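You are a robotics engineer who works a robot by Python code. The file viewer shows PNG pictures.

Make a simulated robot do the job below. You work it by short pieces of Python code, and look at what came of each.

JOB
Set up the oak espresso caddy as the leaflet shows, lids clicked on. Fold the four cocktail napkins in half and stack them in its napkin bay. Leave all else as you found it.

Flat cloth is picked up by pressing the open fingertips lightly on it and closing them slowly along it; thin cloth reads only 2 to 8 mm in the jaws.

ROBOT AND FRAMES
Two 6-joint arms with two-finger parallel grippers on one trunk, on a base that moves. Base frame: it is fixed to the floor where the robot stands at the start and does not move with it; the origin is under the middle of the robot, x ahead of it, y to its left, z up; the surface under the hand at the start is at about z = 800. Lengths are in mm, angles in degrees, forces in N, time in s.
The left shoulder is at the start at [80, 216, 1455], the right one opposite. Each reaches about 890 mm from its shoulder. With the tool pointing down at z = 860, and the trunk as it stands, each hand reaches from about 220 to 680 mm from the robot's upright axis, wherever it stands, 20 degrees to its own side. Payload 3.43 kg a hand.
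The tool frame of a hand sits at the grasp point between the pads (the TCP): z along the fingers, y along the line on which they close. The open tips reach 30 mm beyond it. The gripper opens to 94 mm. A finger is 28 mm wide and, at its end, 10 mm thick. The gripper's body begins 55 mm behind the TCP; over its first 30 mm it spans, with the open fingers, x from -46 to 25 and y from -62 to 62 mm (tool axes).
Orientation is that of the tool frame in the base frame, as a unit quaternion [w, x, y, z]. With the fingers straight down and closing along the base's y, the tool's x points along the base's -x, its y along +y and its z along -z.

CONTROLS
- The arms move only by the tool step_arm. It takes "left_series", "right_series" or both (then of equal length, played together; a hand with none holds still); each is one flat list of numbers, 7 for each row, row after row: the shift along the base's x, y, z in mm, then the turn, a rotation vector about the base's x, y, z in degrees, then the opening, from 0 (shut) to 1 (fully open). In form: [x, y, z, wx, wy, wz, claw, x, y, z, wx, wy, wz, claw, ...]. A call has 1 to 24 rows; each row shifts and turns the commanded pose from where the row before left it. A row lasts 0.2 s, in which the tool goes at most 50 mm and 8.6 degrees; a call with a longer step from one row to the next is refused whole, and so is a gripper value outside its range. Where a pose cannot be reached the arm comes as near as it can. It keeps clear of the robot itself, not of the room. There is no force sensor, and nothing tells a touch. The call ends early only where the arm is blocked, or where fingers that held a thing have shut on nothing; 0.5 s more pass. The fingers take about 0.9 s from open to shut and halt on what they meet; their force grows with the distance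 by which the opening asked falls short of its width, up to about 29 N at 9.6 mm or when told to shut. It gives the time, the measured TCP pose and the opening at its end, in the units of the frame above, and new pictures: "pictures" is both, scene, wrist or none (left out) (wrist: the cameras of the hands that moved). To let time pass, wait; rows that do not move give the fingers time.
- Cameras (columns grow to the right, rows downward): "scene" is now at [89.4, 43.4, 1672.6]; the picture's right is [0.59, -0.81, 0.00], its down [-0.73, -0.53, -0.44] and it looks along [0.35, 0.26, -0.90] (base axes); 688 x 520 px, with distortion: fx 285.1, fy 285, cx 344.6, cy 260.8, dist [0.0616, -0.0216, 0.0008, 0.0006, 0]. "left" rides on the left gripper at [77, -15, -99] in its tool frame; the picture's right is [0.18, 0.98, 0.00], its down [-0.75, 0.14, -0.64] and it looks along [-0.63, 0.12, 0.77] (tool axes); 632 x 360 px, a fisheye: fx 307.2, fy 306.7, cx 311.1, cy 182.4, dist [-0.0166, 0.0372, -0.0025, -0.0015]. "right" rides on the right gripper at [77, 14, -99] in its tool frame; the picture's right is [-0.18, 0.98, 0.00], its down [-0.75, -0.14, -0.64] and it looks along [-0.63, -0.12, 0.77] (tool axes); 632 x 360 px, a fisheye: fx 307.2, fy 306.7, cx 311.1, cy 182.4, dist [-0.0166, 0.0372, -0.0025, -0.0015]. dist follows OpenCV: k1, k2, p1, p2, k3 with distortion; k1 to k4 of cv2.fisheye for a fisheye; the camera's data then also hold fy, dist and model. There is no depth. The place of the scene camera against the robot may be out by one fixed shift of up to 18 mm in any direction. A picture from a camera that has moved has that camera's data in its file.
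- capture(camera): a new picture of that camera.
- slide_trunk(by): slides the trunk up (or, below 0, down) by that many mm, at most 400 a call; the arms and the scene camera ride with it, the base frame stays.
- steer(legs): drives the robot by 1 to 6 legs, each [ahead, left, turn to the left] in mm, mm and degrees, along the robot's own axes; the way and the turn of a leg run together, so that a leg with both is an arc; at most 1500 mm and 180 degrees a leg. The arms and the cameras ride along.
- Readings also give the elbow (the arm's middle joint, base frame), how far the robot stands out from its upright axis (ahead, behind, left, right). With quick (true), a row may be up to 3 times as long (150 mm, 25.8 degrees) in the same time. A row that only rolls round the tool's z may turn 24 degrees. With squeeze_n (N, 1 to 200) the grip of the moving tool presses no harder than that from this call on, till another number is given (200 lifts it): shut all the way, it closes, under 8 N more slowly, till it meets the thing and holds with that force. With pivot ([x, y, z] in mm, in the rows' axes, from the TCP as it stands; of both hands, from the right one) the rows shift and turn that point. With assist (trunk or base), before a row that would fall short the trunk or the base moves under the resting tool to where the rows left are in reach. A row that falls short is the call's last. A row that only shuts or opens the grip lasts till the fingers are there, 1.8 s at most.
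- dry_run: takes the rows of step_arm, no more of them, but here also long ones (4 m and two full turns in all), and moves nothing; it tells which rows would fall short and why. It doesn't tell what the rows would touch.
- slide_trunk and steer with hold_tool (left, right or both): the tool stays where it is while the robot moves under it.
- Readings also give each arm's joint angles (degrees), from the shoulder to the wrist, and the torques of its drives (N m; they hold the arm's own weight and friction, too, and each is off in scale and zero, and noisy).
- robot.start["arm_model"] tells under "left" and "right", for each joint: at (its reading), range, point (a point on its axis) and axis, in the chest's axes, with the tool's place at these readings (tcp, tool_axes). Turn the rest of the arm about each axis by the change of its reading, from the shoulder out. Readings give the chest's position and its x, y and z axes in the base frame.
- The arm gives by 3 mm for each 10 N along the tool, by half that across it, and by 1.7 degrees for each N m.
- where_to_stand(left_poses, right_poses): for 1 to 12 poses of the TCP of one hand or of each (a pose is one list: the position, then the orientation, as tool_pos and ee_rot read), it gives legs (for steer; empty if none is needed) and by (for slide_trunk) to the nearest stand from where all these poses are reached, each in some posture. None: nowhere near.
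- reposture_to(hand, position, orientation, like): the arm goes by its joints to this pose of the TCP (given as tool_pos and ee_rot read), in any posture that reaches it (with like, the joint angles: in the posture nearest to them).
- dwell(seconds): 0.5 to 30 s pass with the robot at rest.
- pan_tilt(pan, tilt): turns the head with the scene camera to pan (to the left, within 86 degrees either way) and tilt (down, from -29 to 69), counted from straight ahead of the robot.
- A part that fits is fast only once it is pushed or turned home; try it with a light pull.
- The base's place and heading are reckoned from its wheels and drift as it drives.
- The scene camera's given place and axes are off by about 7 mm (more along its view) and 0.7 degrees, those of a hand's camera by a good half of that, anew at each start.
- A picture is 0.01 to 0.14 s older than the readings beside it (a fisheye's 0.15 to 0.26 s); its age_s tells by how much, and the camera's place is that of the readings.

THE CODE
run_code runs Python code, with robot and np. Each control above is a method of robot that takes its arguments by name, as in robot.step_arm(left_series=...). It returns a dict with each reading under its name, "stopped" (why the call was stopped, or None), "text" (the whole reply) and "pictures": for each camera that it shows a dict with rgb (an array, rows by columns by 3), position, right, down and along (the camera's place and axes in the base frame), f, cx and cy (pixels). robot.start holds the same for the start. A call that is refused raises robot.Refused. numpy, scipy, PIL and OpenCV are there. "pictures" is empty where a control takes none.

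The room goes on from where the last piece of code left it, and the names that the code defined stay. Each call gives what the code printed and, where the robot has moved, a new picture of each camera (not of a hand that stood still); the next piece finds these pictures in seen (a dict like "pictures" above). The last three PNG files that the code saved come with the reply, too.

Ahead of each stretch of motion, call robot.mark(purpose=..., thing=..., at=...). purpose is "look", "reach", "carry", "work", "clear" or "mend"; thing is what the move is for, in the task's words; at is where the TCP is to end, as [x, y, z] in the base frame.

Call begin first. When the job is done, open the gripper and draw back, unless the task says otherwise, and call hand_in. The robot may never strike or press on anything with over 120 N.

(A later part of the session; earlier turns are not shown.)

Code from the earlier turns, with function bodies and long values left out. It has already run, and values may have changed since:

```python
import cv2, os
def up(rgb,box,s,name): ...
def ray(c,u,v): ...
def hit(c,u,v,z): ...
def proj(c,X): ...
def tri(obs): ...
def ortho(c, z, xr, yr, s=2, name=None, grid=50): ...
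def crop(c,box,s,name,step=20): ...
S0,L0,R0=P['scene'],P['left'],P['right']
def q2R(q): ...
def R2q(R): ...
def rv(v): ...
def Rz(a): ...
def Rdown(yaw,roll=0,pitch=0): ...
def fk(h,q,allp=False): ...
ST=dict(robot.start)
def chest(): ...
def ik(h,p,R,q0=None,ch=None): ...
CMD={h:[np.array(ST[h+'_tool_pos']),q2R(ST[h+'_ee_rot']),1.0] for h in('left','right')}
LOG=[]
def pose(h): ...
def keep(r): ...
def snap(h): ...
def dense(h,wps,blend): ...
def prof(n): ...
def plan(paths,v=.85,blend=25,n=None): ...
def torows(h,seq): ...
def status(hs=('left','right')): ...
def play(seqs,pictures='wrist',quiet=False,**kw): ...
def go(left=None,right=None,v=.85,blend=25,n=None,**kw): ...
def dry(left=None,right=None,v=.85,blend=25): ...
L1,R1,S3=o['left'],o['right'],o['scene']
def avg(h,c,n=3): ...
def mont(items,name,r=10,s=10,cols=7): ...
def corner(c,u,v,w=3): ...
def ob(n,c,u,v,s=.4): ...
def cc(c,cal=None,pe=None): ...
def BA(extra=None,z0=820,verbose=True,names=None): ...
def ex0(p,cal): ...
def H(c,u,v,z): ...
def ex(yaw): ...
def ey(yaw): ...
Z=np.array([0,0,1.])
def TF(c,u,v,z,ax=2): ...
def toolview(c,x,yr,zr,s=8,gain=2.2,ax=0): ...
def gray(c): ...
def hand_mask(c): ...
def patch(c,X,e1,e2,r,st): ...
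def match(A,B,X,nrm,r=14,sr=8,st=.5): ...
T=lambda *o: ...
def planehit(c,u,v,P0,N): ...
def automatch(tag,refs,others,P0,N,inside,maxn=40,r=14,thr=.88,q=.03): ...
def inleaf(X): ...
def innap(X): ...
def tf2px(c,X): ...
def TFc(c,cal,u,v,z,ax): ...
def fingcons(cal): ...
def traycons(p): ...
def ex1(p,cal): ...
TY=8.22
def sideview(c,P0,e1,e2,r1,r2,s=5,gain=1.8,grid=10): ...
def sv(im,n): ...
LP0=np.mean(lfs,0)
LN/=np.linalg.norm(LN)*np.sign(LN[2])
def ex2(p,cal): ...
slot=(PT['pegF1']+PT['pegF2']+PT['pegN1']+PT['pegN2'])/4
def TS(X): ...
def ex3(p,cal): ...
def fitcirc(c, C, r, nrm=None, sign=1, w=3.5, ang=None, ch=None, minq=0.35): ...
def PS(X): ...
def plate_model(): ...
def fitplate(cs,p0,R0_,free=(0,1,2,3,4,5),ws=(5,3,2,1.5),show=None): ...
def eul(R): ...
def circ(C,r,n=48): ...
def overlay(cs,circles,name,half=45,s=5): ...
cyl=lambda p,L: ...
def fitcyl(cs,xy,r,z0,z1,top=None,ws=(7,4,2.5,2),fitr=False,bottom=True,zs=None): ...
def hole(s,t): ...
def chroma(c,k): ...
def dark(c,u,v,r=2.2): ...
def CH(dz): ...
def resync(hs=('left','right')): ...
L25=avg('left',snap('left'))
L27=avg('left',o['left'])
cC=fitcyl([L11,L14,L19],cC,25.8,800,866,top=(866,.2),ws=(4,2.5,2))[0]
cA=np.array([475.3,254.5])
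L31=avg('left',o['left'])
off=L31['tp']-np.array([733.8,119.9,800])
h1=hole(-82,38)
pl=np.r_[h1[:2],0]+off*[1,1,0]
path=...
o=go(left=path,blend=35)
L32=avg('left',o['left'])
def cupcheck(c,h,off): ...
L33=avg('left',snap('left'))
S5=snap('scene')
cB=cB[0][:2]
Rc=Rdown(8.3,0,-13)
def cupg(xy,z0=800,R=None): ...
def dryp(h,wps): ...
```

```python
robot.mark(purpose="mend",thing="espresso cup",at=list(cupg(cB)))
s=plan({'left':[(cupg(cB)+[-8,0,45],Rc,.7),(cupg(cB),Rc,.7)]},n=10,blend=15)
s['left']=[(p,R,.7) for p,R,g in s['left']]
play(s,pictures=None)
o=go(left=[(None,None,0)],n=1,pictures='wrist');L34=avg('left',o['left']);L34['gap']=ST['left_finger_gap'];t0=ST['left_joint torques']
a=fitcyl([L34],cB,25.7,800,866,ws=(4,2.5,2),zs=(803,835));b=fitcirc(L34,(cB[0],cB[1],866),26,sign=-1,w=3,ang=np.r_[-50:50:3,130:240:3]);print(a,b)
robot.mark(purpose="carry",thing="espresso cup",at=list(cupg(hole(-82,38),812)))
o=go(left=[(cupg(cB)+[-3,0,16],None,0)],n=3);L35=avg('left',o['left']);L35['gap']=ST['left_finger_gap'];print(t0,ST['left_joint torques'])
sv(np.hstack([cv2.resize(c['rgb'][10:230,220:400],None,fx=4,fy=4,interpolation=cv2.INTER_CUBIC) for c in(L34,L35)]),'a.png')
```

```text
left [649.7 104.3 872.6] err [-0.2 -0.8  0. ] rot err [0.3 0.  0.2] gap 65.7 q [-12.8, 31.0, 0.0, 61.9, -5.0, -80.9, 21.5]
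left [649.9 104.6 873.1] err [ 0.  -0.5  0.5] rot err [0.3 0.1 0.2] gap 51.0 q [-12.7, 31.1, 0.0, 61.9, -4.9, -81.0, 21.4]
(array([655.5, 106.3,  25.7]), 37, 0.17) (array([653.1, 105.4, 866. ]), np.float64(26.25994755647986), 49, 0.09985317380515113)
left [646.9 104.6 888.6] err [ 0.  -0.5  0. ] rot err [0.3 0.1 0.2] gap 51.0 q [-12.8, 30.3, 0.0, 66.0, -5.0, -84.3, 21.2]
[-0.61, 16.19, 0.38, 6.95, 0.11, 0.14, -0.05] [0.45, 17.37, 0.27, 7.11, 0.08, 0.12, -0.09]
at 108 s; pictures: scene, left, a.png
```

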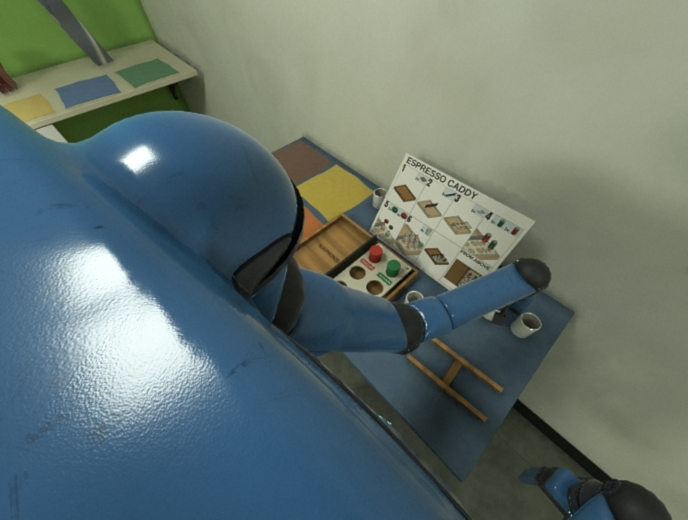

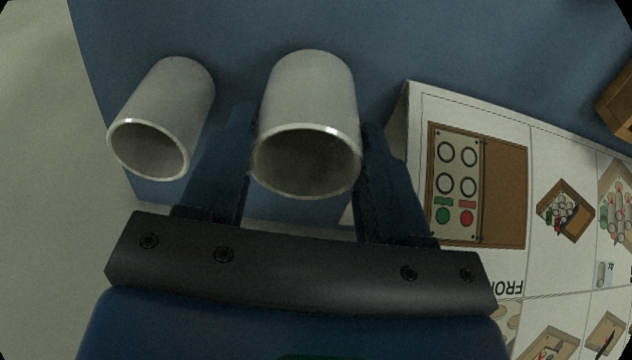

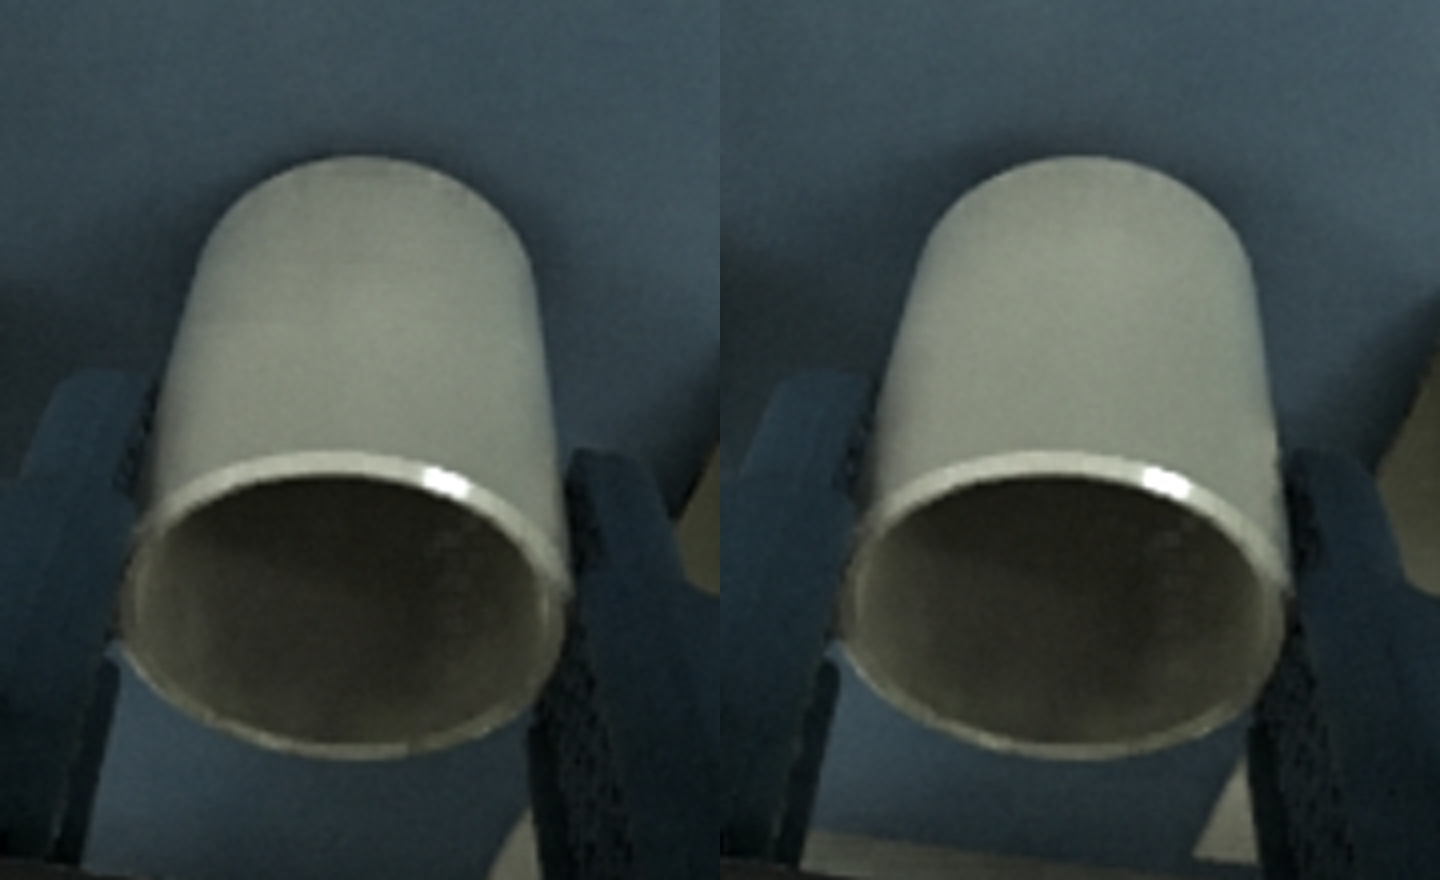

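```python
off=L34['tp']-np.array([653.6,105.6,800]);h1=hole(-82,38);pl=np.r_[h1[:2],0]+off*[1,1,0]
o=go(left=[((480,130,915),None,0),((370,240,942),None,0),(pl+Z*940,None,0),(pl+Z*(off[2]+854),None,0)],v=.62,blend=40)
L36=avg('left',o['left']);L36['gap']=ST['left_finger_gap']
if ST['left_finger_gap']>45: print(cupcheck(L36,h1,off))
```

```text
left [316.2 424.6 926.8] err [-0.1 -0.3 -0.3] rot err [ 0.1 -0.   0.1] gap 51.0 q [46.7, -9.6, 0.0, 125.5, 8.2, -105.4, -35.3]
cup [319.9 425.6 853.7] seen [321.7 426.1] 25.5 34 hole [320.  425.9 844.5] seen [320.1 425.6] 27.0 37
[-1.5 -0.5]
at 112 s; pictures: scene, left, a.png
```

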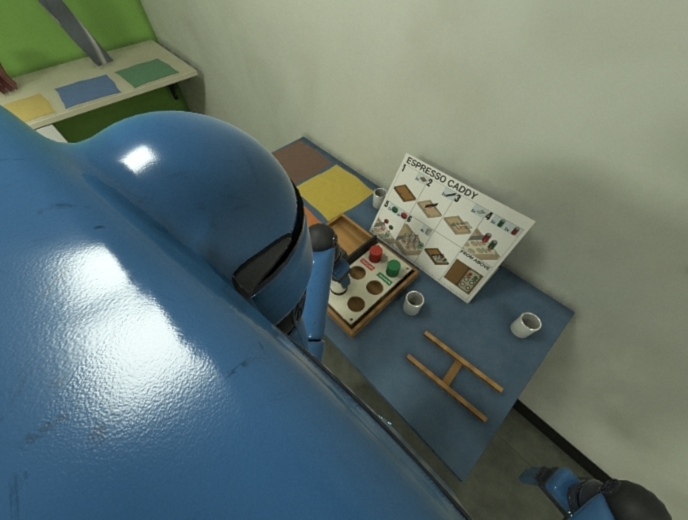

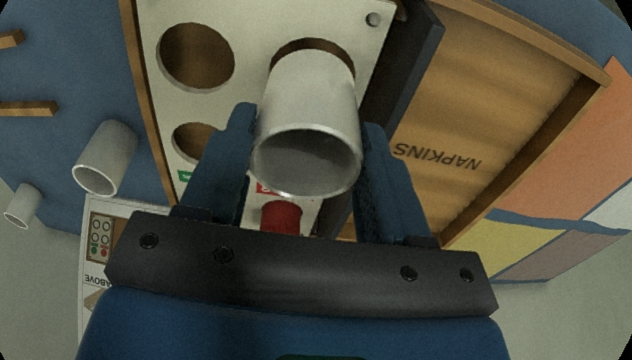

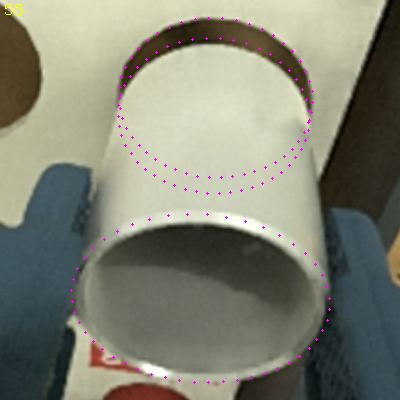

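```python
pl=pl+[-.3,0,0]
go(left=[(pl+Z*(off[2]+811.3),None,0)],n=7,pictures=None);print(ST['left_joint torques'])
if ST['left_tool_pos'][2]<off[2]+814:
    robot.mark(purpose="clear",thing="espresso cup",at=[pl[0],pl[1],930])
    go(left=[(None,None,.66)],n=1,pictures=None,quiet=True)
    cC=np.array([686.8,22.6])
    robot.mark(purpose="reach",thing="espresso cup",at=list(cupg(cC)))
    o=go(left=[(pl+Z*930,None,.66),((470,230,935),None,.7),(cupg(cC)+[-30,25,55],None,.7),(cupg(cC)+[-8,0,42],None,.7)],blend=30)
    L37=avg('left',o['left']);L37['gap']=ST['left_finger_gap']
    print(fitcirc(L37,(cC[0],cC[1],866),26,sign=-1,w=3),fitcyl([L37],cC,25.6,800,866,ws=(4,2.5,2),zs=(803,850)))
```

```text
left [315.9 424.5 884.8] err [-0.1 -0.4  0.4] rot err [ 0.1 -0.   0.1] gap 51.0 q [46.7, -11.5, 0.0, 119.4, 8.0, -97.5, -36.5]
[-0.25, 4.27, 0.43, 6.2, 0.32, 0.11, -0.09]
left [674.9  22.5 914.4] err [-0.1  0.5 -0.2] rot err [0.3 0.  0.2] gap 65.1 q [-20.1, 41.0, 0.0, 51.9, -6.5, -81.6, 28.8]
(array([685.6,  24.3, 866. ]), np.float64(26.14584873721922), 71, 0.10395384612004577) (array([688.1,  24.9,  25.6]), 46, 0.23)
at 119 s; pictures: scene, left
```

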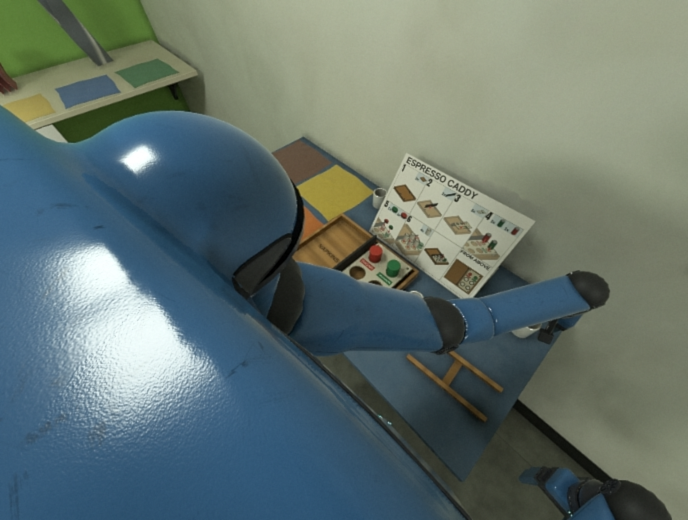

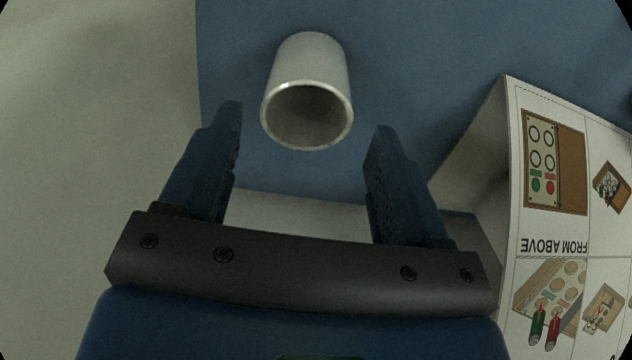

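```python
cC=np.array([686.3,24.2])
go(left=[(cupg(cC),None,.7)],n=5,pictures=None)
o=go(left=[(None,None,0)],n=1,pictures='wrist');L38=avg('left',o['left']);L38['gap']=ST['left_finger_gap']
b=fitcirc(L38,(cC[0],cC[1],866),26,sign=-1,w=3,ang=np.r_[-50:50:3,130:240:3]);print(b)
off=L38['tp']-np.r_[b[0][:2]+[.6,.2],800];h2=hole(0,-38);pl=np.r_[h2[:2],0]+off*[1,1,0];print(off)
robot.mark(purpose="carry",thing="espresso cup",at=[pl[0],pl[1],off[2]+812])
o=go(left=[(L38['tp']+[-12,4,30],None,0),((480,110,922),None,0),((392,250,946),None,0),(pl+Z*942,None,0),(pl+Z*(off[2]+854),None,0)],v=.62,blend=35)
L39=avg('left',o['left']);L39['gap']=ST['left_finger_gap']
if ST['left_finger_gap']>45: print(cupcheck(L39,h2,off))
```

```text
left [683.1  24.  872.6] err [0.6 0.4 0. ] rot err [0.3 0.  0.2] gap 65.1 q [-19.7, 45.2, 0.0, 36.4, -6.8, -70.4, 29.8]
left [682.8  24.1 872.6] err [0.3 0.5 0. ] rot err [0.4 0.  0.2] gap 51.0 q [-19.7, 45.2, 0.0, 36.4, -6.8, -70.4, 29.8]
(array([686.9,  25.4, 866. ]), np.float64(26.457708651646257), 42, 0.08974819847811766)
[-4.7 -1.5 72.6]
STOPPED stopped in row 5 (left hand): the held thing left the tool; the commanded pose is now the measured one t: 122.7
left_tool_pos: [609.8, 55.1, 909.7]
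left_ee_rot: [0.116, -0.073, 0.991, 0.008]
left_finger_gap: 18.9
left_joint angles: [-19.1, 26.3, 0.0, 76.2, -6.1, -90.6, 26.8]
left_joint torques: [-0.19, 15.86, 0.41, 7.11, -0.01, 0.22, -0.03]
left_elbow: [263.0, 152.0, 1076.0]
right_tool_pos: [378.5, -219.7, 880.8]
right_ee_rot: [0.0, 0.0, 1.0, 0.0]
right_finger_gap: 77.5
right_joint angles: [0.9, -8.0, 0.0, 116.4, 0.0, -108.3, -0.8]
right_joint torques: [-0.27, 6.56, -0.01, 6.18, 0.04, 0.14, 0.13]
right_elbow: [66.0, -215.0, 1021.0]
left joints allow a turn about the tool's z of: [200.0, -140.0]
trunk travel left (down, up): [-716.0, 124.0]
robot x, y, heading: [-1.6, -1.0, -0.1]
stands out: [640.0, 330.0, 300.0, 300.0]
chest position: [-0.9, 0.6, 1384.8]
chest axes: [[1.0, 0.0, 0.0007], [0.0, 1.0, -0.0005], [-0.0007, 0.0005, 1.0]]
head pan, tilt: [54.9, 55.0]
stopped in row 5 (left hand): the held thing left the tool; the commanded pose is now the measured one
left [609.8  55.1 909.7] err [0. 0. 0.] rot err [0. 0. 0.] gap 18.9 q [-19.1, 26.3, 0.0, 76.2, -6.1, -90.6, 26.8]
at 123 s; pictures: scene, left
```

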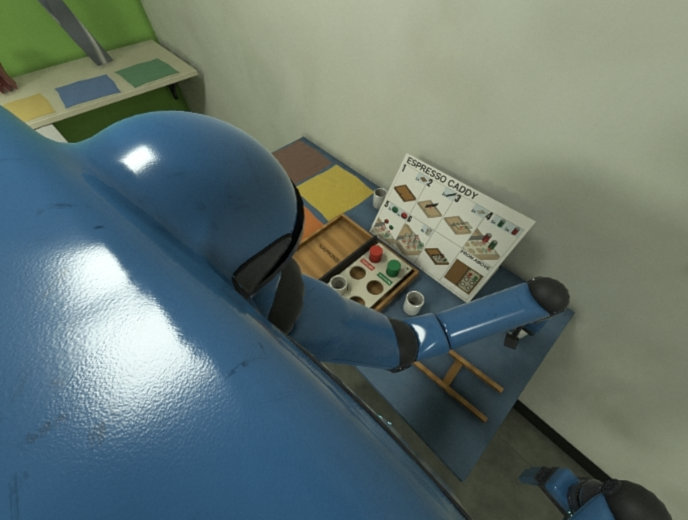

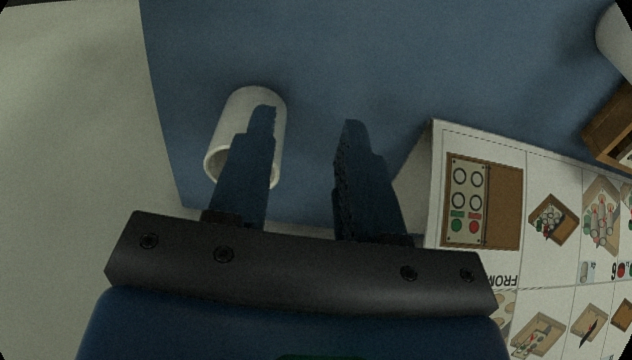

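```python
L40=avg('left',snap('left'));keep(robot.dwell(seconds=.5));status(['left']);L40=avg('left',snap('left'));L40['gap']=ST['left_finger_gap'];resync(['left'])
sv(np.hstack([np.clip(cv2.resize(c['rgb'][10:230,230:390],None,fx=3.3,fy=3.3,interpolation=cv2.INTER_CUBIC)*1.6,0,255).astype(np.uint8) for c in(L31,L34,L38)]),'a.png')
x=H(L40,241,168,866);print(x);b=fitcirc(L40,x,26,sign=-1,w=5);print(b,fitcyl([L40],x,25.6,800,866,ws=(6,3,2),zs=(803,850)))
sv(overlay([L40],cyl(b[0],[(800,25),(866,26)]),None),'b.png')
```

```text
left [610.2  55.1 909.2] err [ 0.4  0.  -0.5] rot err [-0.   0.1  0. ] gap 0.0 q [-19.1, 26.3, 0.0, 76.2, -6.1, -90.6, 26.8]
[672.4  28.8 866. ]
(array([677.4,  28.7, 866. ]), np.float64(26.4445610649696), 46, 0.19091846749648234) (array([675.7,  29.1,  25.6]), 29, 0.45)
at 123 s; pictures: scene, left, a.png, b.png
```

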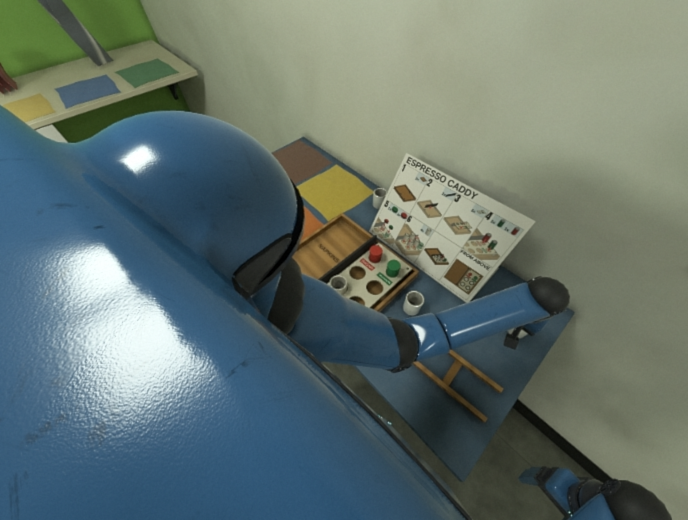

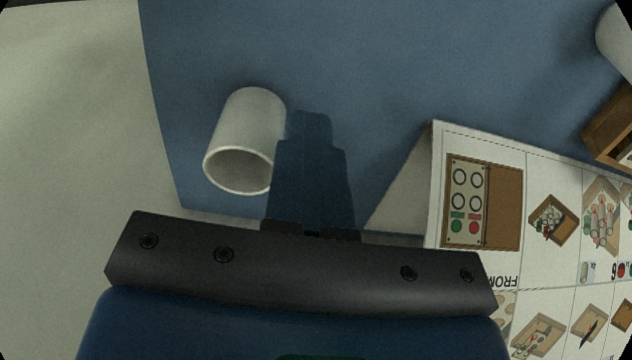

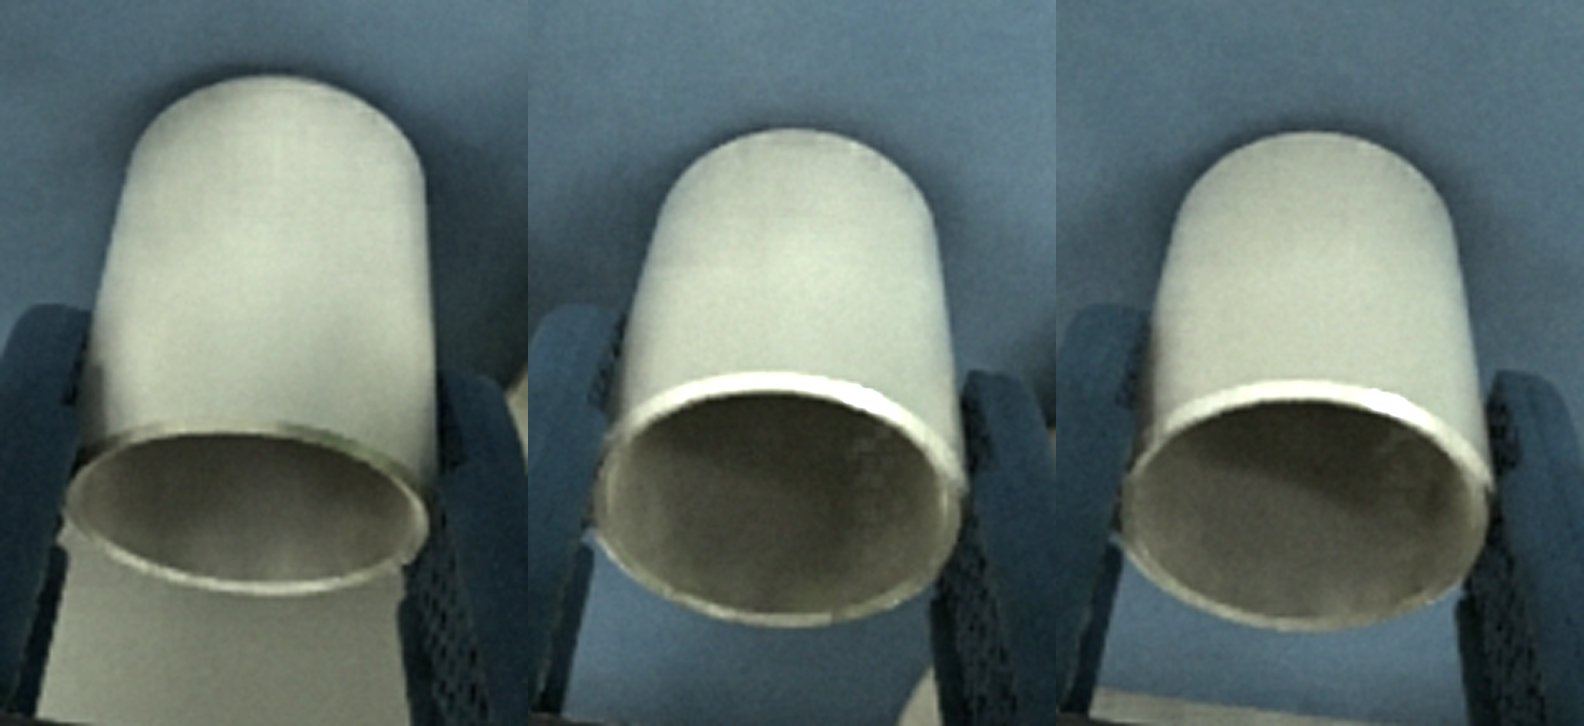

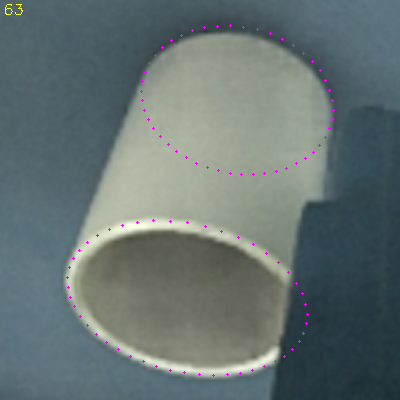

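```python
cC=np.array([677.2,28.9])
robot.mark(purpose="mend",thing="espresso cup",at=list(cupg(cC)))
s=plan({'left':[(cupg(cC)+[-6,0,40],Rc,.7),(cupg(cC),Rc,.7)]},n=10,blend=12)
s['left']=[(p,R,.7) for p,R,g in s['left']]
play(s,pictures=None)
o=go(left=[(None,None,0)],n=1,pictures='wrist');L41=avg('left',o['left']);L41['gap']=ST['left_finger_gap']
b=fitcirc(L41,(cC[0],cC[1],866),26,sign=-1,w=3,ang=np.r_[-50:50:3,130:240:3]);print(b)
off=L41['tp']-np.r_[b[0][:2]+[.6,.2],800];pl=np.r_[h2[:2],0]+off*[1,1,0];print(off)
robot.mark(purpose="carry",thing="espresso cup",at=[pl[0],pl[1],off[2]+812])
o=go(left=[(cupg(cC)+[-3,0,16],None,0)],n=4);L42=avg('left',o['left']);L42['gap']=ST['left_finger_gap']
sv(np.hstack([cv2.resize(c['rgb'][10:230,220:400],None,fx=3,fy=3,interpolation=cv2.INTER_CUBIC) for c in(L41,L42)]),'a.png')
```

```text
left [673.9  27.9 872.8] err [ 0.5 -0.4  0.2] rot err [ 0.1 -0.2  0.2] gap 65.3 q [-19.6, 41.5, 0.0, 43.4, -6.5, -73.3, 29.3]
left [673.8  28.3 873.1] err [ 0.4 -0.   0.5] rot err [ 0.1 -0.2  0.1] gap 50.4 q [-19.6, 41.4, 0.0, 43.5, -6.5, -73.3, 29.2]
(array([676.8,  29.1, 866. ]), np.float64(26.401793632683006), 44, 0.10552678616643618)
[-3.6 -1.  73.1]
left [670.4  27.9 888.1] err [-0.  -0.4 -0.5] rot err [-0.  -0.2  0.1] gap 50.4 q [-19.7, 39.8, 0.0, 49.3, -6.4, -77.4, 28.9]
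at 128 s; pictures: scene, left, a.png
```

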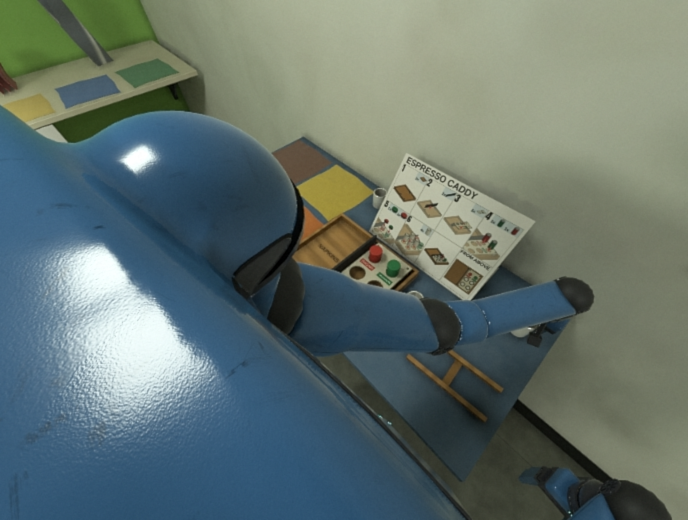

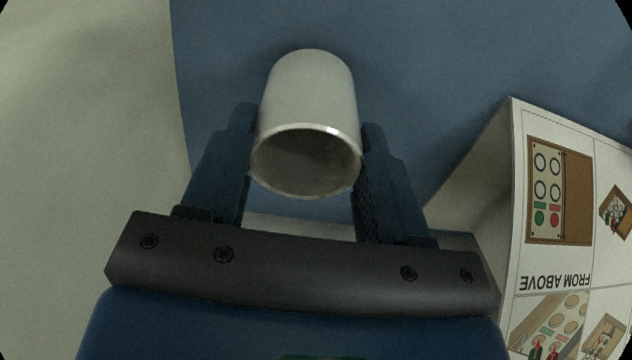

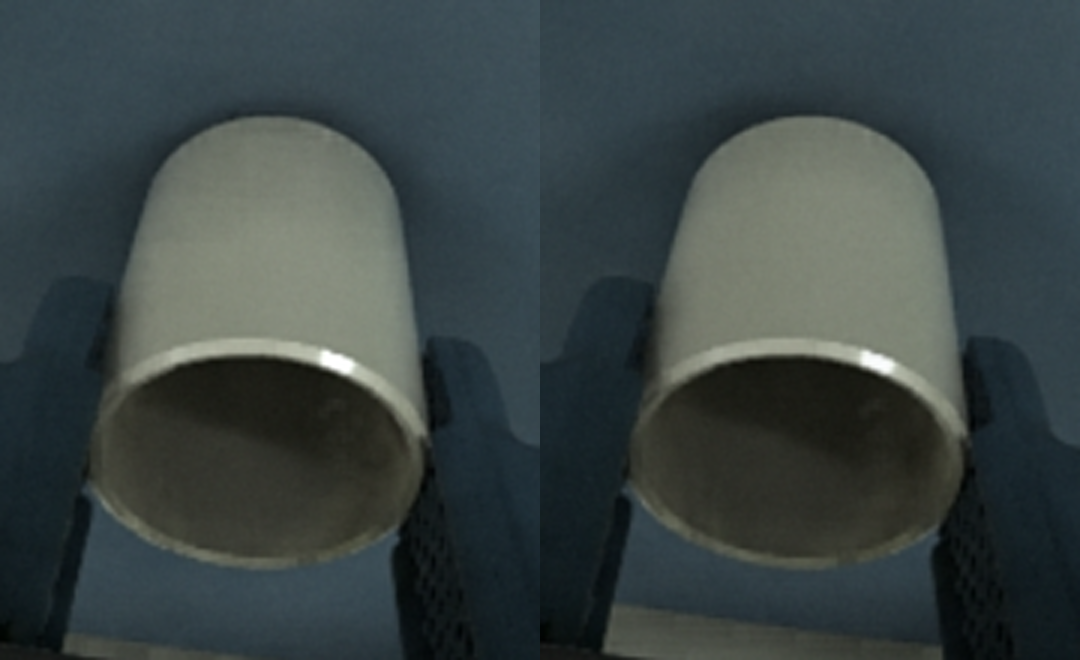

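```python
o=go(left=[((490,110,908),None,0),((392,240,942),None,0),(pl+Z*940,None,0),(pl+Z*(off[2]+854),None,0)],v=.55,blend=35)
L43=avg('left',o['left']);L43['gap']=ST['left_finger_gap']
if ST['left_finger_gap']>45: print(cupcheck(L43,h2,off))
```

```text
left [408.2 361.1 926.5] err [-0.3 -0.4 -0.6] rot err [0.2 0.  0. ] gap 50.4 q [26.1, -3.8, 0.0, 119.7, 3.8, -103.5, -16.4]
cup [411.8 362.1 853.4] seen [413.5 362.5] 25.5 34 hole [412.1 362.5 844.5] seen [412.  361.8] 26.9 37
[-1.5 -0.7]
at 133 s; pictures: scene, left, a.png
```

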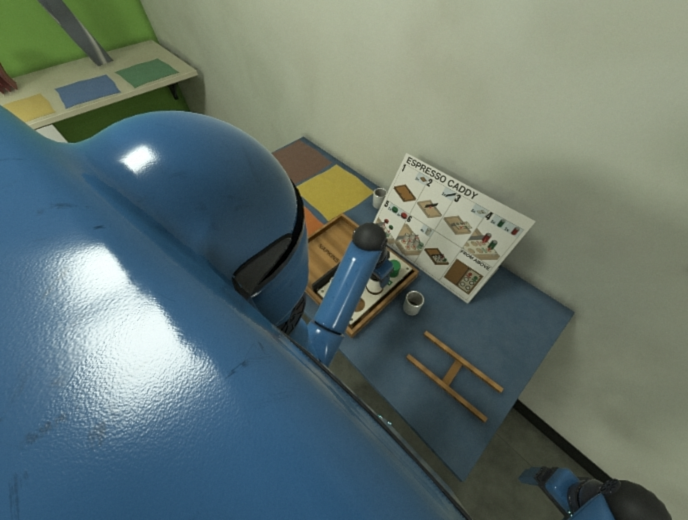

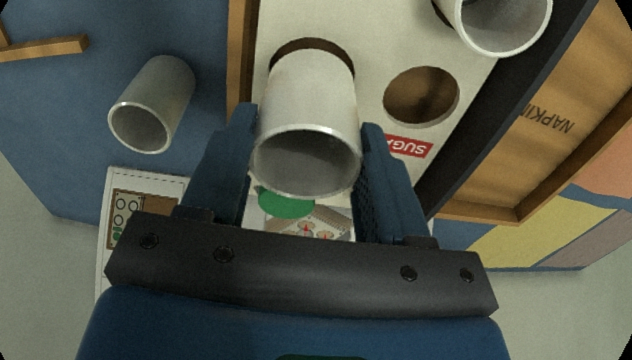

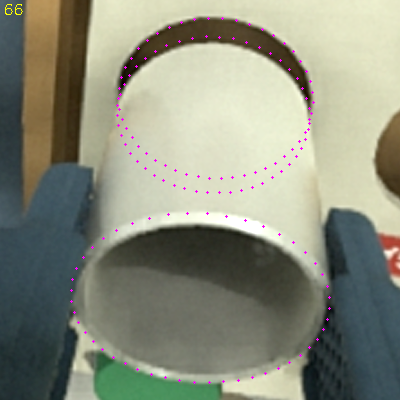

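```python
pl=pl+[-.2,-.2,0]
go(left=[(pl+Z*(off[2]+811.3),None,0)],n=7,pictures=None);print(ST['left_joint torques'])
for pt in(-4,-7):
    Ra=Rdown(8.3,0,pt);print(pt,ik('left',cupg(hole(-82,-38),860,Ra),Ra))
    dryp('left',[(pl+Z*925,Ra),(cupg(cA,800,Ra),Ra),(cupg((400,260),850,Ra),Ra),(cupg(hole(-82,-38),862,Ra),Ra),(cupg(hole(-82,-38),811,Ra),Ra)])
```

```text
left [408.4 360.9 885. ] err [ 0.1 -0.4  0.6] rot err [0.2 0.  0. ] gap 50.4 q [26.0, -5.6, 0.0, 113.8, 3.8, -95.8, -16.9]
[0.1, 5.86, 0.48, 6.53, 0.21, 0.19, -0.04]
-4 (array([  29.4,  -10.1,    0. ,  128. ,    1.6, -114.1,  -20.4]), 0.0)
every row is in reach
-7 (array([  30.3,  -12. ,    0. ,  129.4,    2.8, -110.9,  -20.9]), 0.0)
every row is in reach
at 134 s; pictures: scene, left
```

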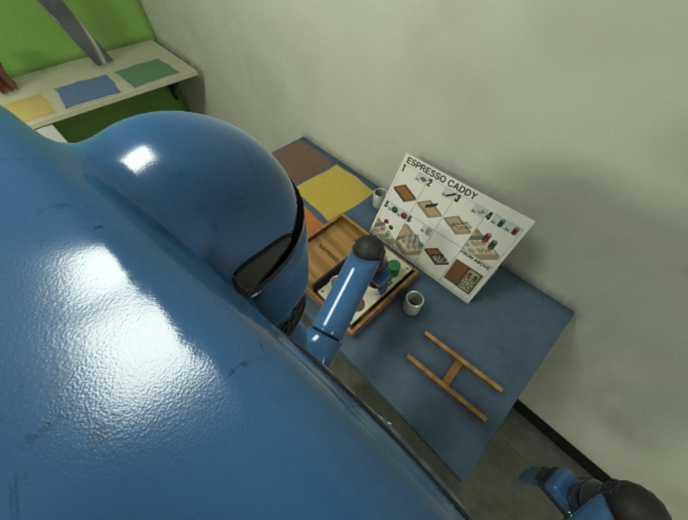

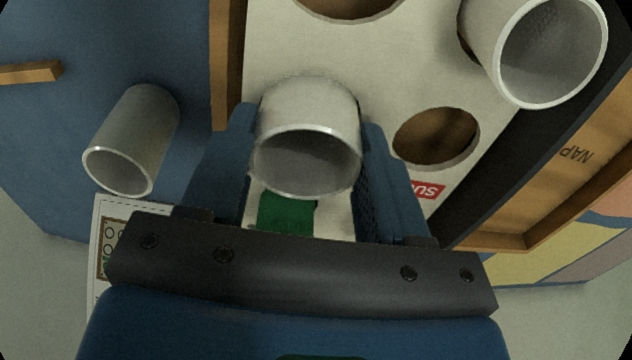

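```python
Ra=Rdown(8.3,0,-7)
robot.mark(purpose="clear",thing="espresso cup",at=[pl[0],pl[1],925])
go(left=[(None,None,.66)],n=1,pictures=None,quiet=True)
robot.mark(purpose="reach",thing="espresso cup",at=list(cupg(cA,800,Ra)))
gA=cupg(cA,800,Ra)
go(left=[(pl+Z*928,None,.66),(gA+Z*48,Ra,.7),(gA,Ra,.7)],blend=18,v=.6,pictures=None)
o=go(left=[(None,None,0)],n=1,pictures='wrist');L44=avg('left',o['left']);L44['gap']=ST['left_finger_gap']
b=fitcirc(L44,(cA[0],cA[1],866),26,sign=-1,w=3,ang=np.r_[-50:50:3,130:240:3]);print(b)
h3=hole(-82,-38)
off=L44['tp']-np.r_[b[0][:2]+[.6,.2],800];pl=np.r_[h3[:2],0]+off*[1,1,0];print(off)
robot.mark(purpose="carry",thing="espresso cup",at=[pl[0],pl[1],off[2]+812])
o=go(left=[(gA+[-2,-2,16],None,0)],n=4,pictures=None)
if ST['left_finger_gap']>45:
    o=go(left=[((385,245,922),None,0),((335,310,934),None,0),(pl+Z*933,None,0),(pl+Z*(off[2]+854),None,0)],v=.5,blend=30)
    L45=avg('left',o['left']);L45['gap']=ST['left_finger_gap']
    if ST['left_finger_gap']>45: print(cupcheck(L45,h3,off))
```

```text
left [473.  253.8 872.3] err [-0.2 -0.4 -0.6] rot err [ 0.1  0.1 -0.1] gap 65.3 q [5.3, 2.8, 0.0, 103.1, -0.4, -99.0, 2.8]
left [472.9 254.2 872.9] err [-0.3 -0.   0. ] rot err [-0.   0.1 -0.1] gap 50.4 q [5.4, 2.8, 0.0, 103.2, -0.4, -99.1, 2.7]
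(array([475.9, 254.7, 866. ]), np.float64(26.206038207029835), 48, 0.09271527037283533)
[-3.6 -0.7 72.9]
left [471.2 252.6 888.8] err [-0.   0.4 -0.1] rot err [-0.   0.1 -0.1] gap 50.4 q [5.2, 3.0, 0.0, 105.9, -0.4, -102.0, 2.9]
left [327.3 349.2 926.8] err [-0.1 -0.8 -0.1] rot err [ 0.1  0.2 -0.1] gap 50.4 q [30.2, -12.6, 0.0, 128.9, 2.7, -109.9, -20.9]
cup [330.9 349.9 853.9] seen [332.4 350.6] 25.8 34 hole [330.9 350.7 844.5] seen [331.  350.2] 27.2 37
[-1.4 -0.4]
at 143 s; pictures: scene, left, a.png
```

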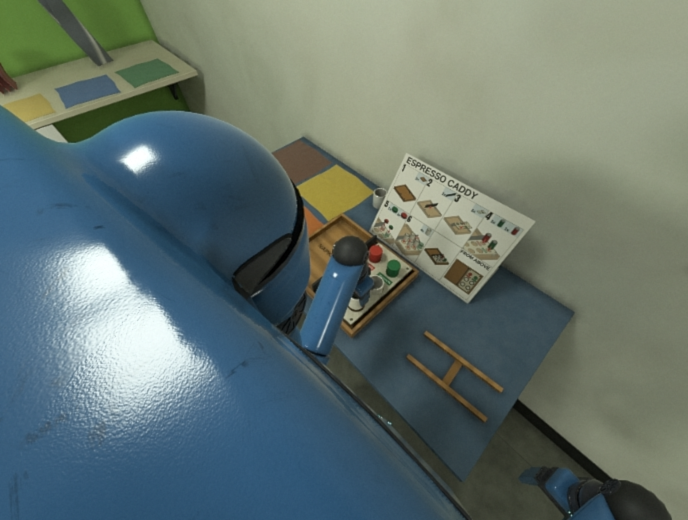

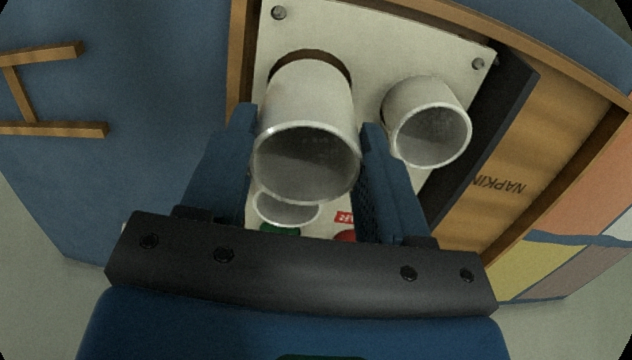

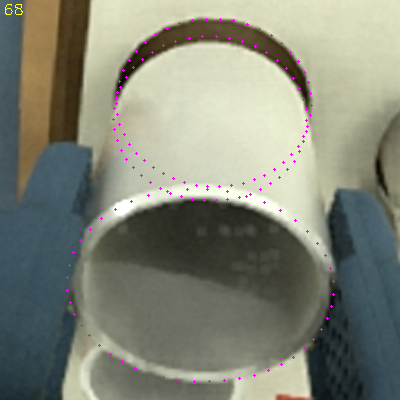

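```python
go(left=[(pl+Z*(off[2]+811.3),None,0)],n=7,pictures=None);print(ST['left_joint torques'])
robot.mark(purpose="clear",thing="espresso cup",at=[pl[0],pl[1],935])
go(left=[(None,None,.65)],n=1,pictures=None,quiet=True)
print('cabinet top corner rays',[ (z,H(L25,563,289,z)) for z in(0,700,1000)],'bin',H(L25,522,335,0),'skirting',H(L25,620,270,0))
S0_=np.r_[slot[:2],0]
ims=[sideview(c,S0_+Z*801,-ey(TY),ex(TY),(-800,-100),(-260,420),1.1,1.2,50) for c in(L1,L36)]
sv(np.hstack(ims),'a.png')
Sx=dict(S3);Sx['position']=S3['position']+[1,-21,0];S0x=dict(S0);S0x['position']=S0['position']+[1,-21,0]
sv(np.hstack([sideview(c,S0_+Z*801,-ey(TY),ex(TY),(-800,-100),(-260,420),1.1,1.2,50) for c in(S0x,L27)]),'b.png')
```

```text
left [327.6 349.9 884.8] err [ 0.2 -0.1  0.6] rot err [-0.   0.1 -0.1] gap 50.4 q [30.3, -14.5, 0.0, 122.6, 2.6, -101.7, -21.4]
[0.02, 4.19, 0.55, 6.61, 0.23, 0.14, -0.08]
cabinet top corner rays [(0, array([-2134.2,  2208.6,     0. ])), (700, array([-162.2, 1010.6,  700. ])), (1000, array([ 682.9,  497.2, 1000. ]))] bin [-2551.8  3283.3     0. ] skirting [-2976.3  1942.6     0. ]
Traceback (most recent call last):
  File "code71", line 10, in <module>
    sv(np.hstack([sideview(c,S0_+Z*801,-ey(TY),ex(TY),(-800,-100),(-260,420),1.1,1.2,50) for c in(S0x,L27)]),'b.png')
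                  ~~~~~~~~^^^^^^^^^^^^^^^^^^^^^^^^^^^^^^^^^^^^^^^^^^^^^^^^^^^^^^^^^^^^^^
  File "code27", line 5, in sideview
    uv=proj(cc(c),P0+A.ravel()[:,None]*e1+B.ravel()[:,None]*e2).astype(np.float32)
            ~~^^^
  File "code10", line 12, in cc
    if c['cam']=='scene': return c
       ~^^^^^^^
KeyError: 'cam'
at 146 s; pictures: scene, left, a.png
```

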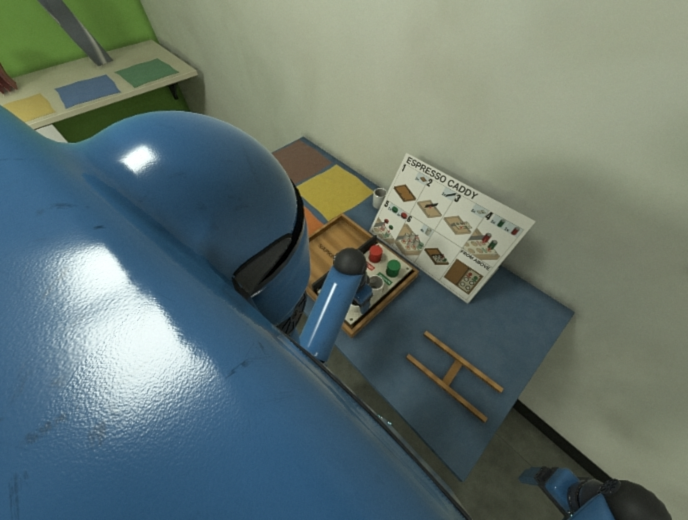

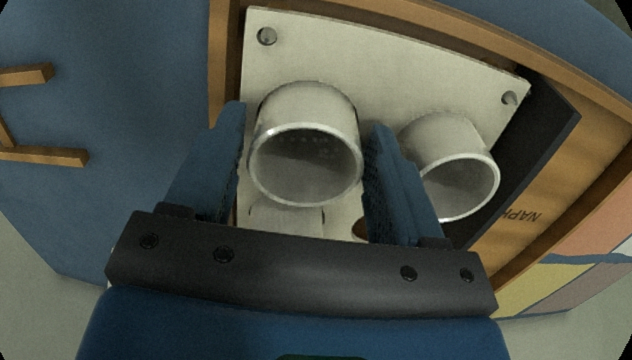

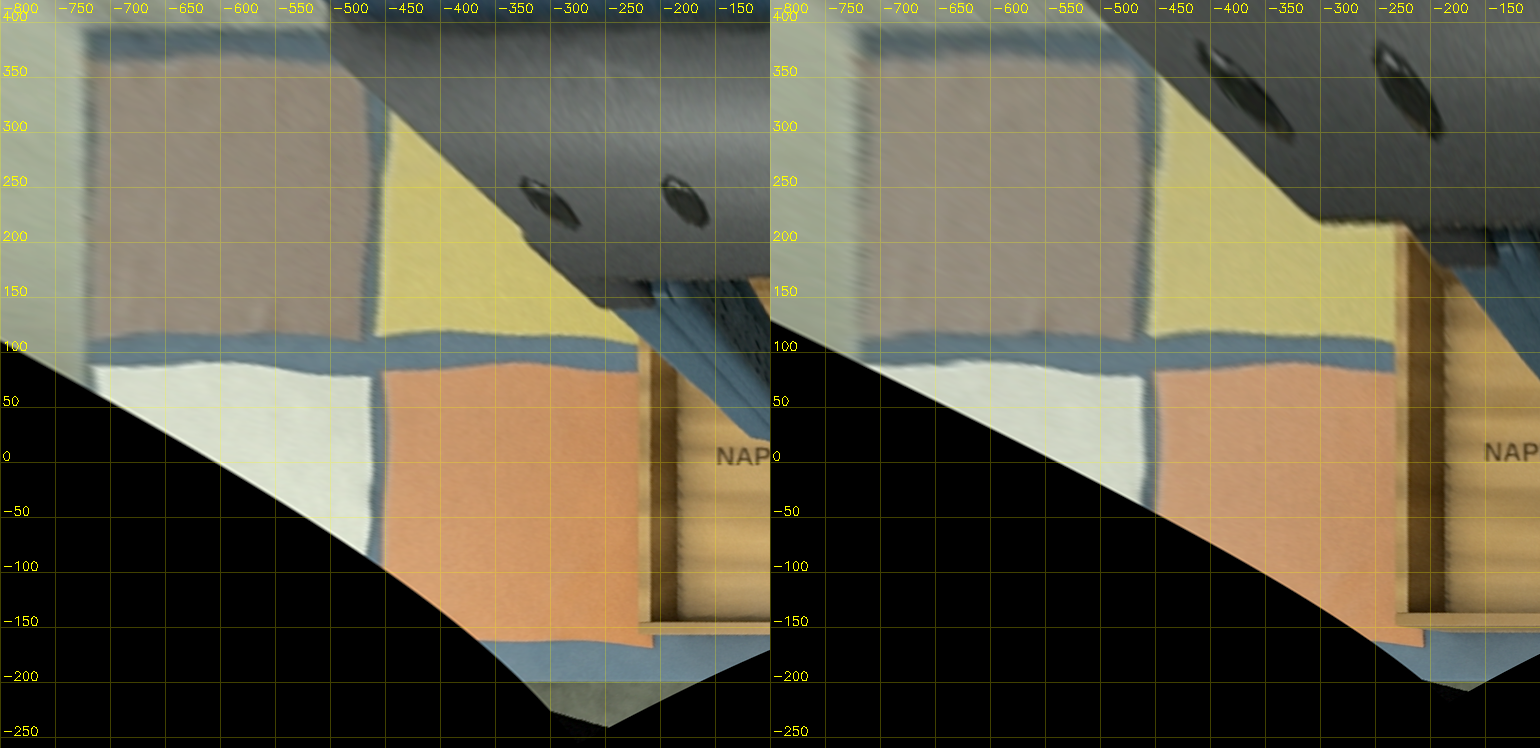

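```python
def W_(s,t,z): return np.r_[slot[:2],0]+ex(TY)*s+ey(TY)*t+Z*z
def stand(sb,tb,h,dz): return (W_(sb,tb,1455+dz),Rz(TY+h))
def arm(h,s,t,z,yaw,st,roll=0,pitch=0):
    cp,cR=st;p=W_(s,t,z);d=cR.T@(p-cp)-np.array([80,216 if h=='left' else -216,0]);az=np.degrees(np.arctan2(d[1],d[0]));hh=np.degrees(np.arctan2(cR[1,0],cR[0,0]))
    y=TY+yaw-hh
    q0=[az,20,0,80,0,-95,y-az] if h=='left' else [-az,20,0,80,0,-95,az-y]
    q,e=ik(h,p,Rdown(TY+yaw,roll,pitch),q0=q0,ch=st);pts=fk(h,q,True)[2]
    return q,e,[cR@a+cp for a in(pts[1],pts[3],pts[4],pts[5])]+[p]
def segd(A,B):
    a=np.vstack([np.linspace(A[i],A[i+1],15) for i in range(len(A)-1)]);b=np.vstack([np.linspace(B[i],B[i+1],15) for i in range(len(B)-1)])
    return np.linalg.norm(a[:,None]-b[None],axis=2).min()
def pair(name,s,t,z,ang,st,half=87):
    u=np.array([np.cos(np.radians(ang)),np.sin(np.radians(ang))])*half   # towards the left hand
    a=arm('left',s+u[0],t+u[1],z,ang-180,st);b=arm('right',s-u[0],t-u[1],z,ang,st)
    print(f'  {name:12s} L',a[0][[1,3,5,6]].round(),a[1],'R',b[0][[0,1,3,5]].round(),b[1],'gap',round(segd(a[2],b[2])),'elbow z',round(a[2][1][2]),round(b[2][1][2]))
for sb,tb,h in[(-440,190,0),(-440,200,-8)]:
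    print(sb,tb,h)
    for dz in(-30,-50):
        st=stand(sb,tb,h,dz);print(' dz',dz)
        pair('orange',-40,329,829,90,st);pair('lifted',-20,300,960,60,st);pair('at wall',0,200,940,10,st);pair('mid',0,130,915,0,st);pair('down',0,55,846,0,st)
    pair('yellow',238,330,829,90,stand(sb,tb,h,-240));pair('white',-40,588,829,90,stand(sb,tb,h,-150))
    for dz,pt in((-100,-20),(-150,-13)):
        st=stand(sb,tb,h,dz);print(' cupD',dz,arm('right',309,140,872,8,st,0,pt)[:2],arm('right',40,60,962,0,st,0,pt)[:2],arm('right',-6,-52,955,0,st,0,pt)[:2])
```

```text
-440 190 0
 dz -30
  orange       L [ -6.  97. -92. -92.] 0.0 R [-40.  10.  79. -89.] 0.0 gap 174 elbow z 1061 1075
  lifted       L [   7.  107. -114. -116.] 0.0 R [ -40.    7.  107. -114.] 0.0 gap 157 elbow z 1070 1070
  at wall      L [  22.   83. -104. -147.] 0.0 R [ -37.    0.  112. -112.] 0.0 gap 95 elbow z 1102 1063
  mid          L [  29.   67.  -96. -148.] 0.0 R [ -30.   -6.  113. -107.] 0.0 gap 91 elbow z 1125 1061
  down         L [  45.   24.  -69. -142.] 0.0 R [-16. -11. 106. -95.] 0.0 gap 118 elbow z 1197 1062
 dz -50
  orange       L [ -6. 101. -95. -92.] 0.0 R [-40.  10.  83. -93.] 0.0 gap 174 elbow z 1041 1054
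  lifted       L [   7.  110. -115. -116.] 7.3 R [ -40.    7.  110. -115.] 7.0 gap 161 elbow z 1050 1050
  at wall      L [  22.   86. -108. -147.] 0.0 R [ -37.    1.  114. -115.] 0.5 gap 96 elbow z 1084 1043
  mid          L [  29.   71.  -99. -148.] 0.0 R [ -30.   -5.  116. -111.] 0.0 gap 92 elbow z 1105 1041
  down         L [  41.   36.  -77. -142.] 0.0 R [-16. -11. 109. -98.] 0.0 gap 112 elbow z 1157 1042
  yellow       L [  45.   60. -105.  -91.] 0.0 R [-24.  63.  24. -87.] 0.0 gap 174 elbow z 985 1085
  white        L [  11.   99. -111. -130.] 0.0 R [-59.  51.  33. -84.] 0.0 gap 133 elbow z 957 1106
 cupD -100 (array([-14.6,  59. ,   0. ,  12.5,  -2.9, -51.6,   8. ]), 0.4) (array([ -14.6,    4.2,    0. ,  122.1,   -5.2, -106.8,   12.2]), 0.0) (array([   5.3,   -4.8,    0. ,  130.8,    1.9, -106.1,   -4.4]), 0.0)
 cupD -150 (array([-14.3,  64.2,   0. ,  12.5,  -1.6, -63.7,   6.9]), 0.5) (array([ -13.7,    8.6,    0. ,  125.2,   -3.6, -115. ,   11.5]), 21.2) (array([   4.9,   -0.3,    0. ,  134.6,    1.3, -115. ,   -4.1]), 21.8)
-440 200 -8
 dz -30
  orange       L [-10. 102. -92. -93.] 0.0 R [-45.  14.  74. -88.] 0.0 gap 174 elbow z 1062 1083
  lifted       L [   2.  113. -115. -116.] 0.0 R [ -45.   11.  102. -113.] 0.0 gap 157 elbow z 1065 1076
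  at wall      L [  17.   89. -107. -146.] 0.0 R [ -42.    4.  107. -111.] 0.0 gap 98 elbow z 1090 1066
  mid          L [  24.   75.  -99. -147.] 0.0 R [ -35.   -2.  109. -107.] 0.0 gap 95 elbow z 1108 1062
  down         L [  35.   43.  -78. -140.] 0.0 R [-23.  -7. 102. -95.] 0.0 gap 115 elbow z 1151 1061
 dz -50
  orange       L [-10. 105. -95. -93.] 0.0 R [-45.  14.  78. -92.] 0.0 gap 174 elbow z 1042 1062
  lifted       L [   2.  116. -115. -116.] 10.0 R [ -45.   11.  105. -115.] 3.7 gap 159 elbow z 1044 1057
  at wall      L [  18.   92. -110. -146.] 0.0 R [ -42.    5.  110. -115.] 0.0 gap 98 elbow z 1071 1047
  mid          L [  24.   78. -102. -147.] 0.0 R [ -35.   -1.  112. -111.] 0.0 gap 95 elbow z 1089 1042
  down         L [  34.   49.  -83. -140.] 0.0 R [-23.  -7. 105. -98.] 0.0 gap 112 elbow z 1125 1041
  yellow       L [  39.   71. -110.  -91.] 0.0 R [-31.  69.  12. -78.] 15.4 gap 174 elbow z 959 1120
  white        L [   8.  103. -111. -133.] 0.0 R [-64.  61.  12. -73.] 2.7 gap 128 elbow z 952 1161
 cupD -100 (array([-21.8,  59.1,   0. ,  12.5,  -2.5, -47.4,   6.9]), 21.3) (array([ -21.2,    8.4,    0. ,  116.7,   -4.7, -105.6,   11.2]), 0.0) (array([  -3.1,   -0.1,    0. ,  125.7,    1.8, -105.7,   -4.2]), 0.0)
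 cupD -150 (array([-21.6,  64.2,   0. ,  12.5,  -1.4, -59.1,   6. ]), 20.5) (array([ -20.5,   13.6,    0. ,  118.9,   -3.3, -115. ,   10.5]), 16.8) (array([  -3.4,    4.7,    0. ,  129. ,    1.2, -115. ,   -3.9]), 19.7)
at 146 s; pictures: none, as the robot has not moved
```

```python
resync(['right']);CMD['right'][1]=Rdown(0)
pathL=[(pl+Z*927,None,.65),((400,320,930),Rdown(-20,0,-7),.55),((480,220,930),Rdown(-90),.42)]
pathR=[((420,-215,950),Rdown(3,0,-15),.72),((520,-200,960),Rdown(8,0,-23),.7)]
dry(left=pathL,right=pathR,blend=20)
```

```text
every row is in reach
at 146 s; pictures: scene
```

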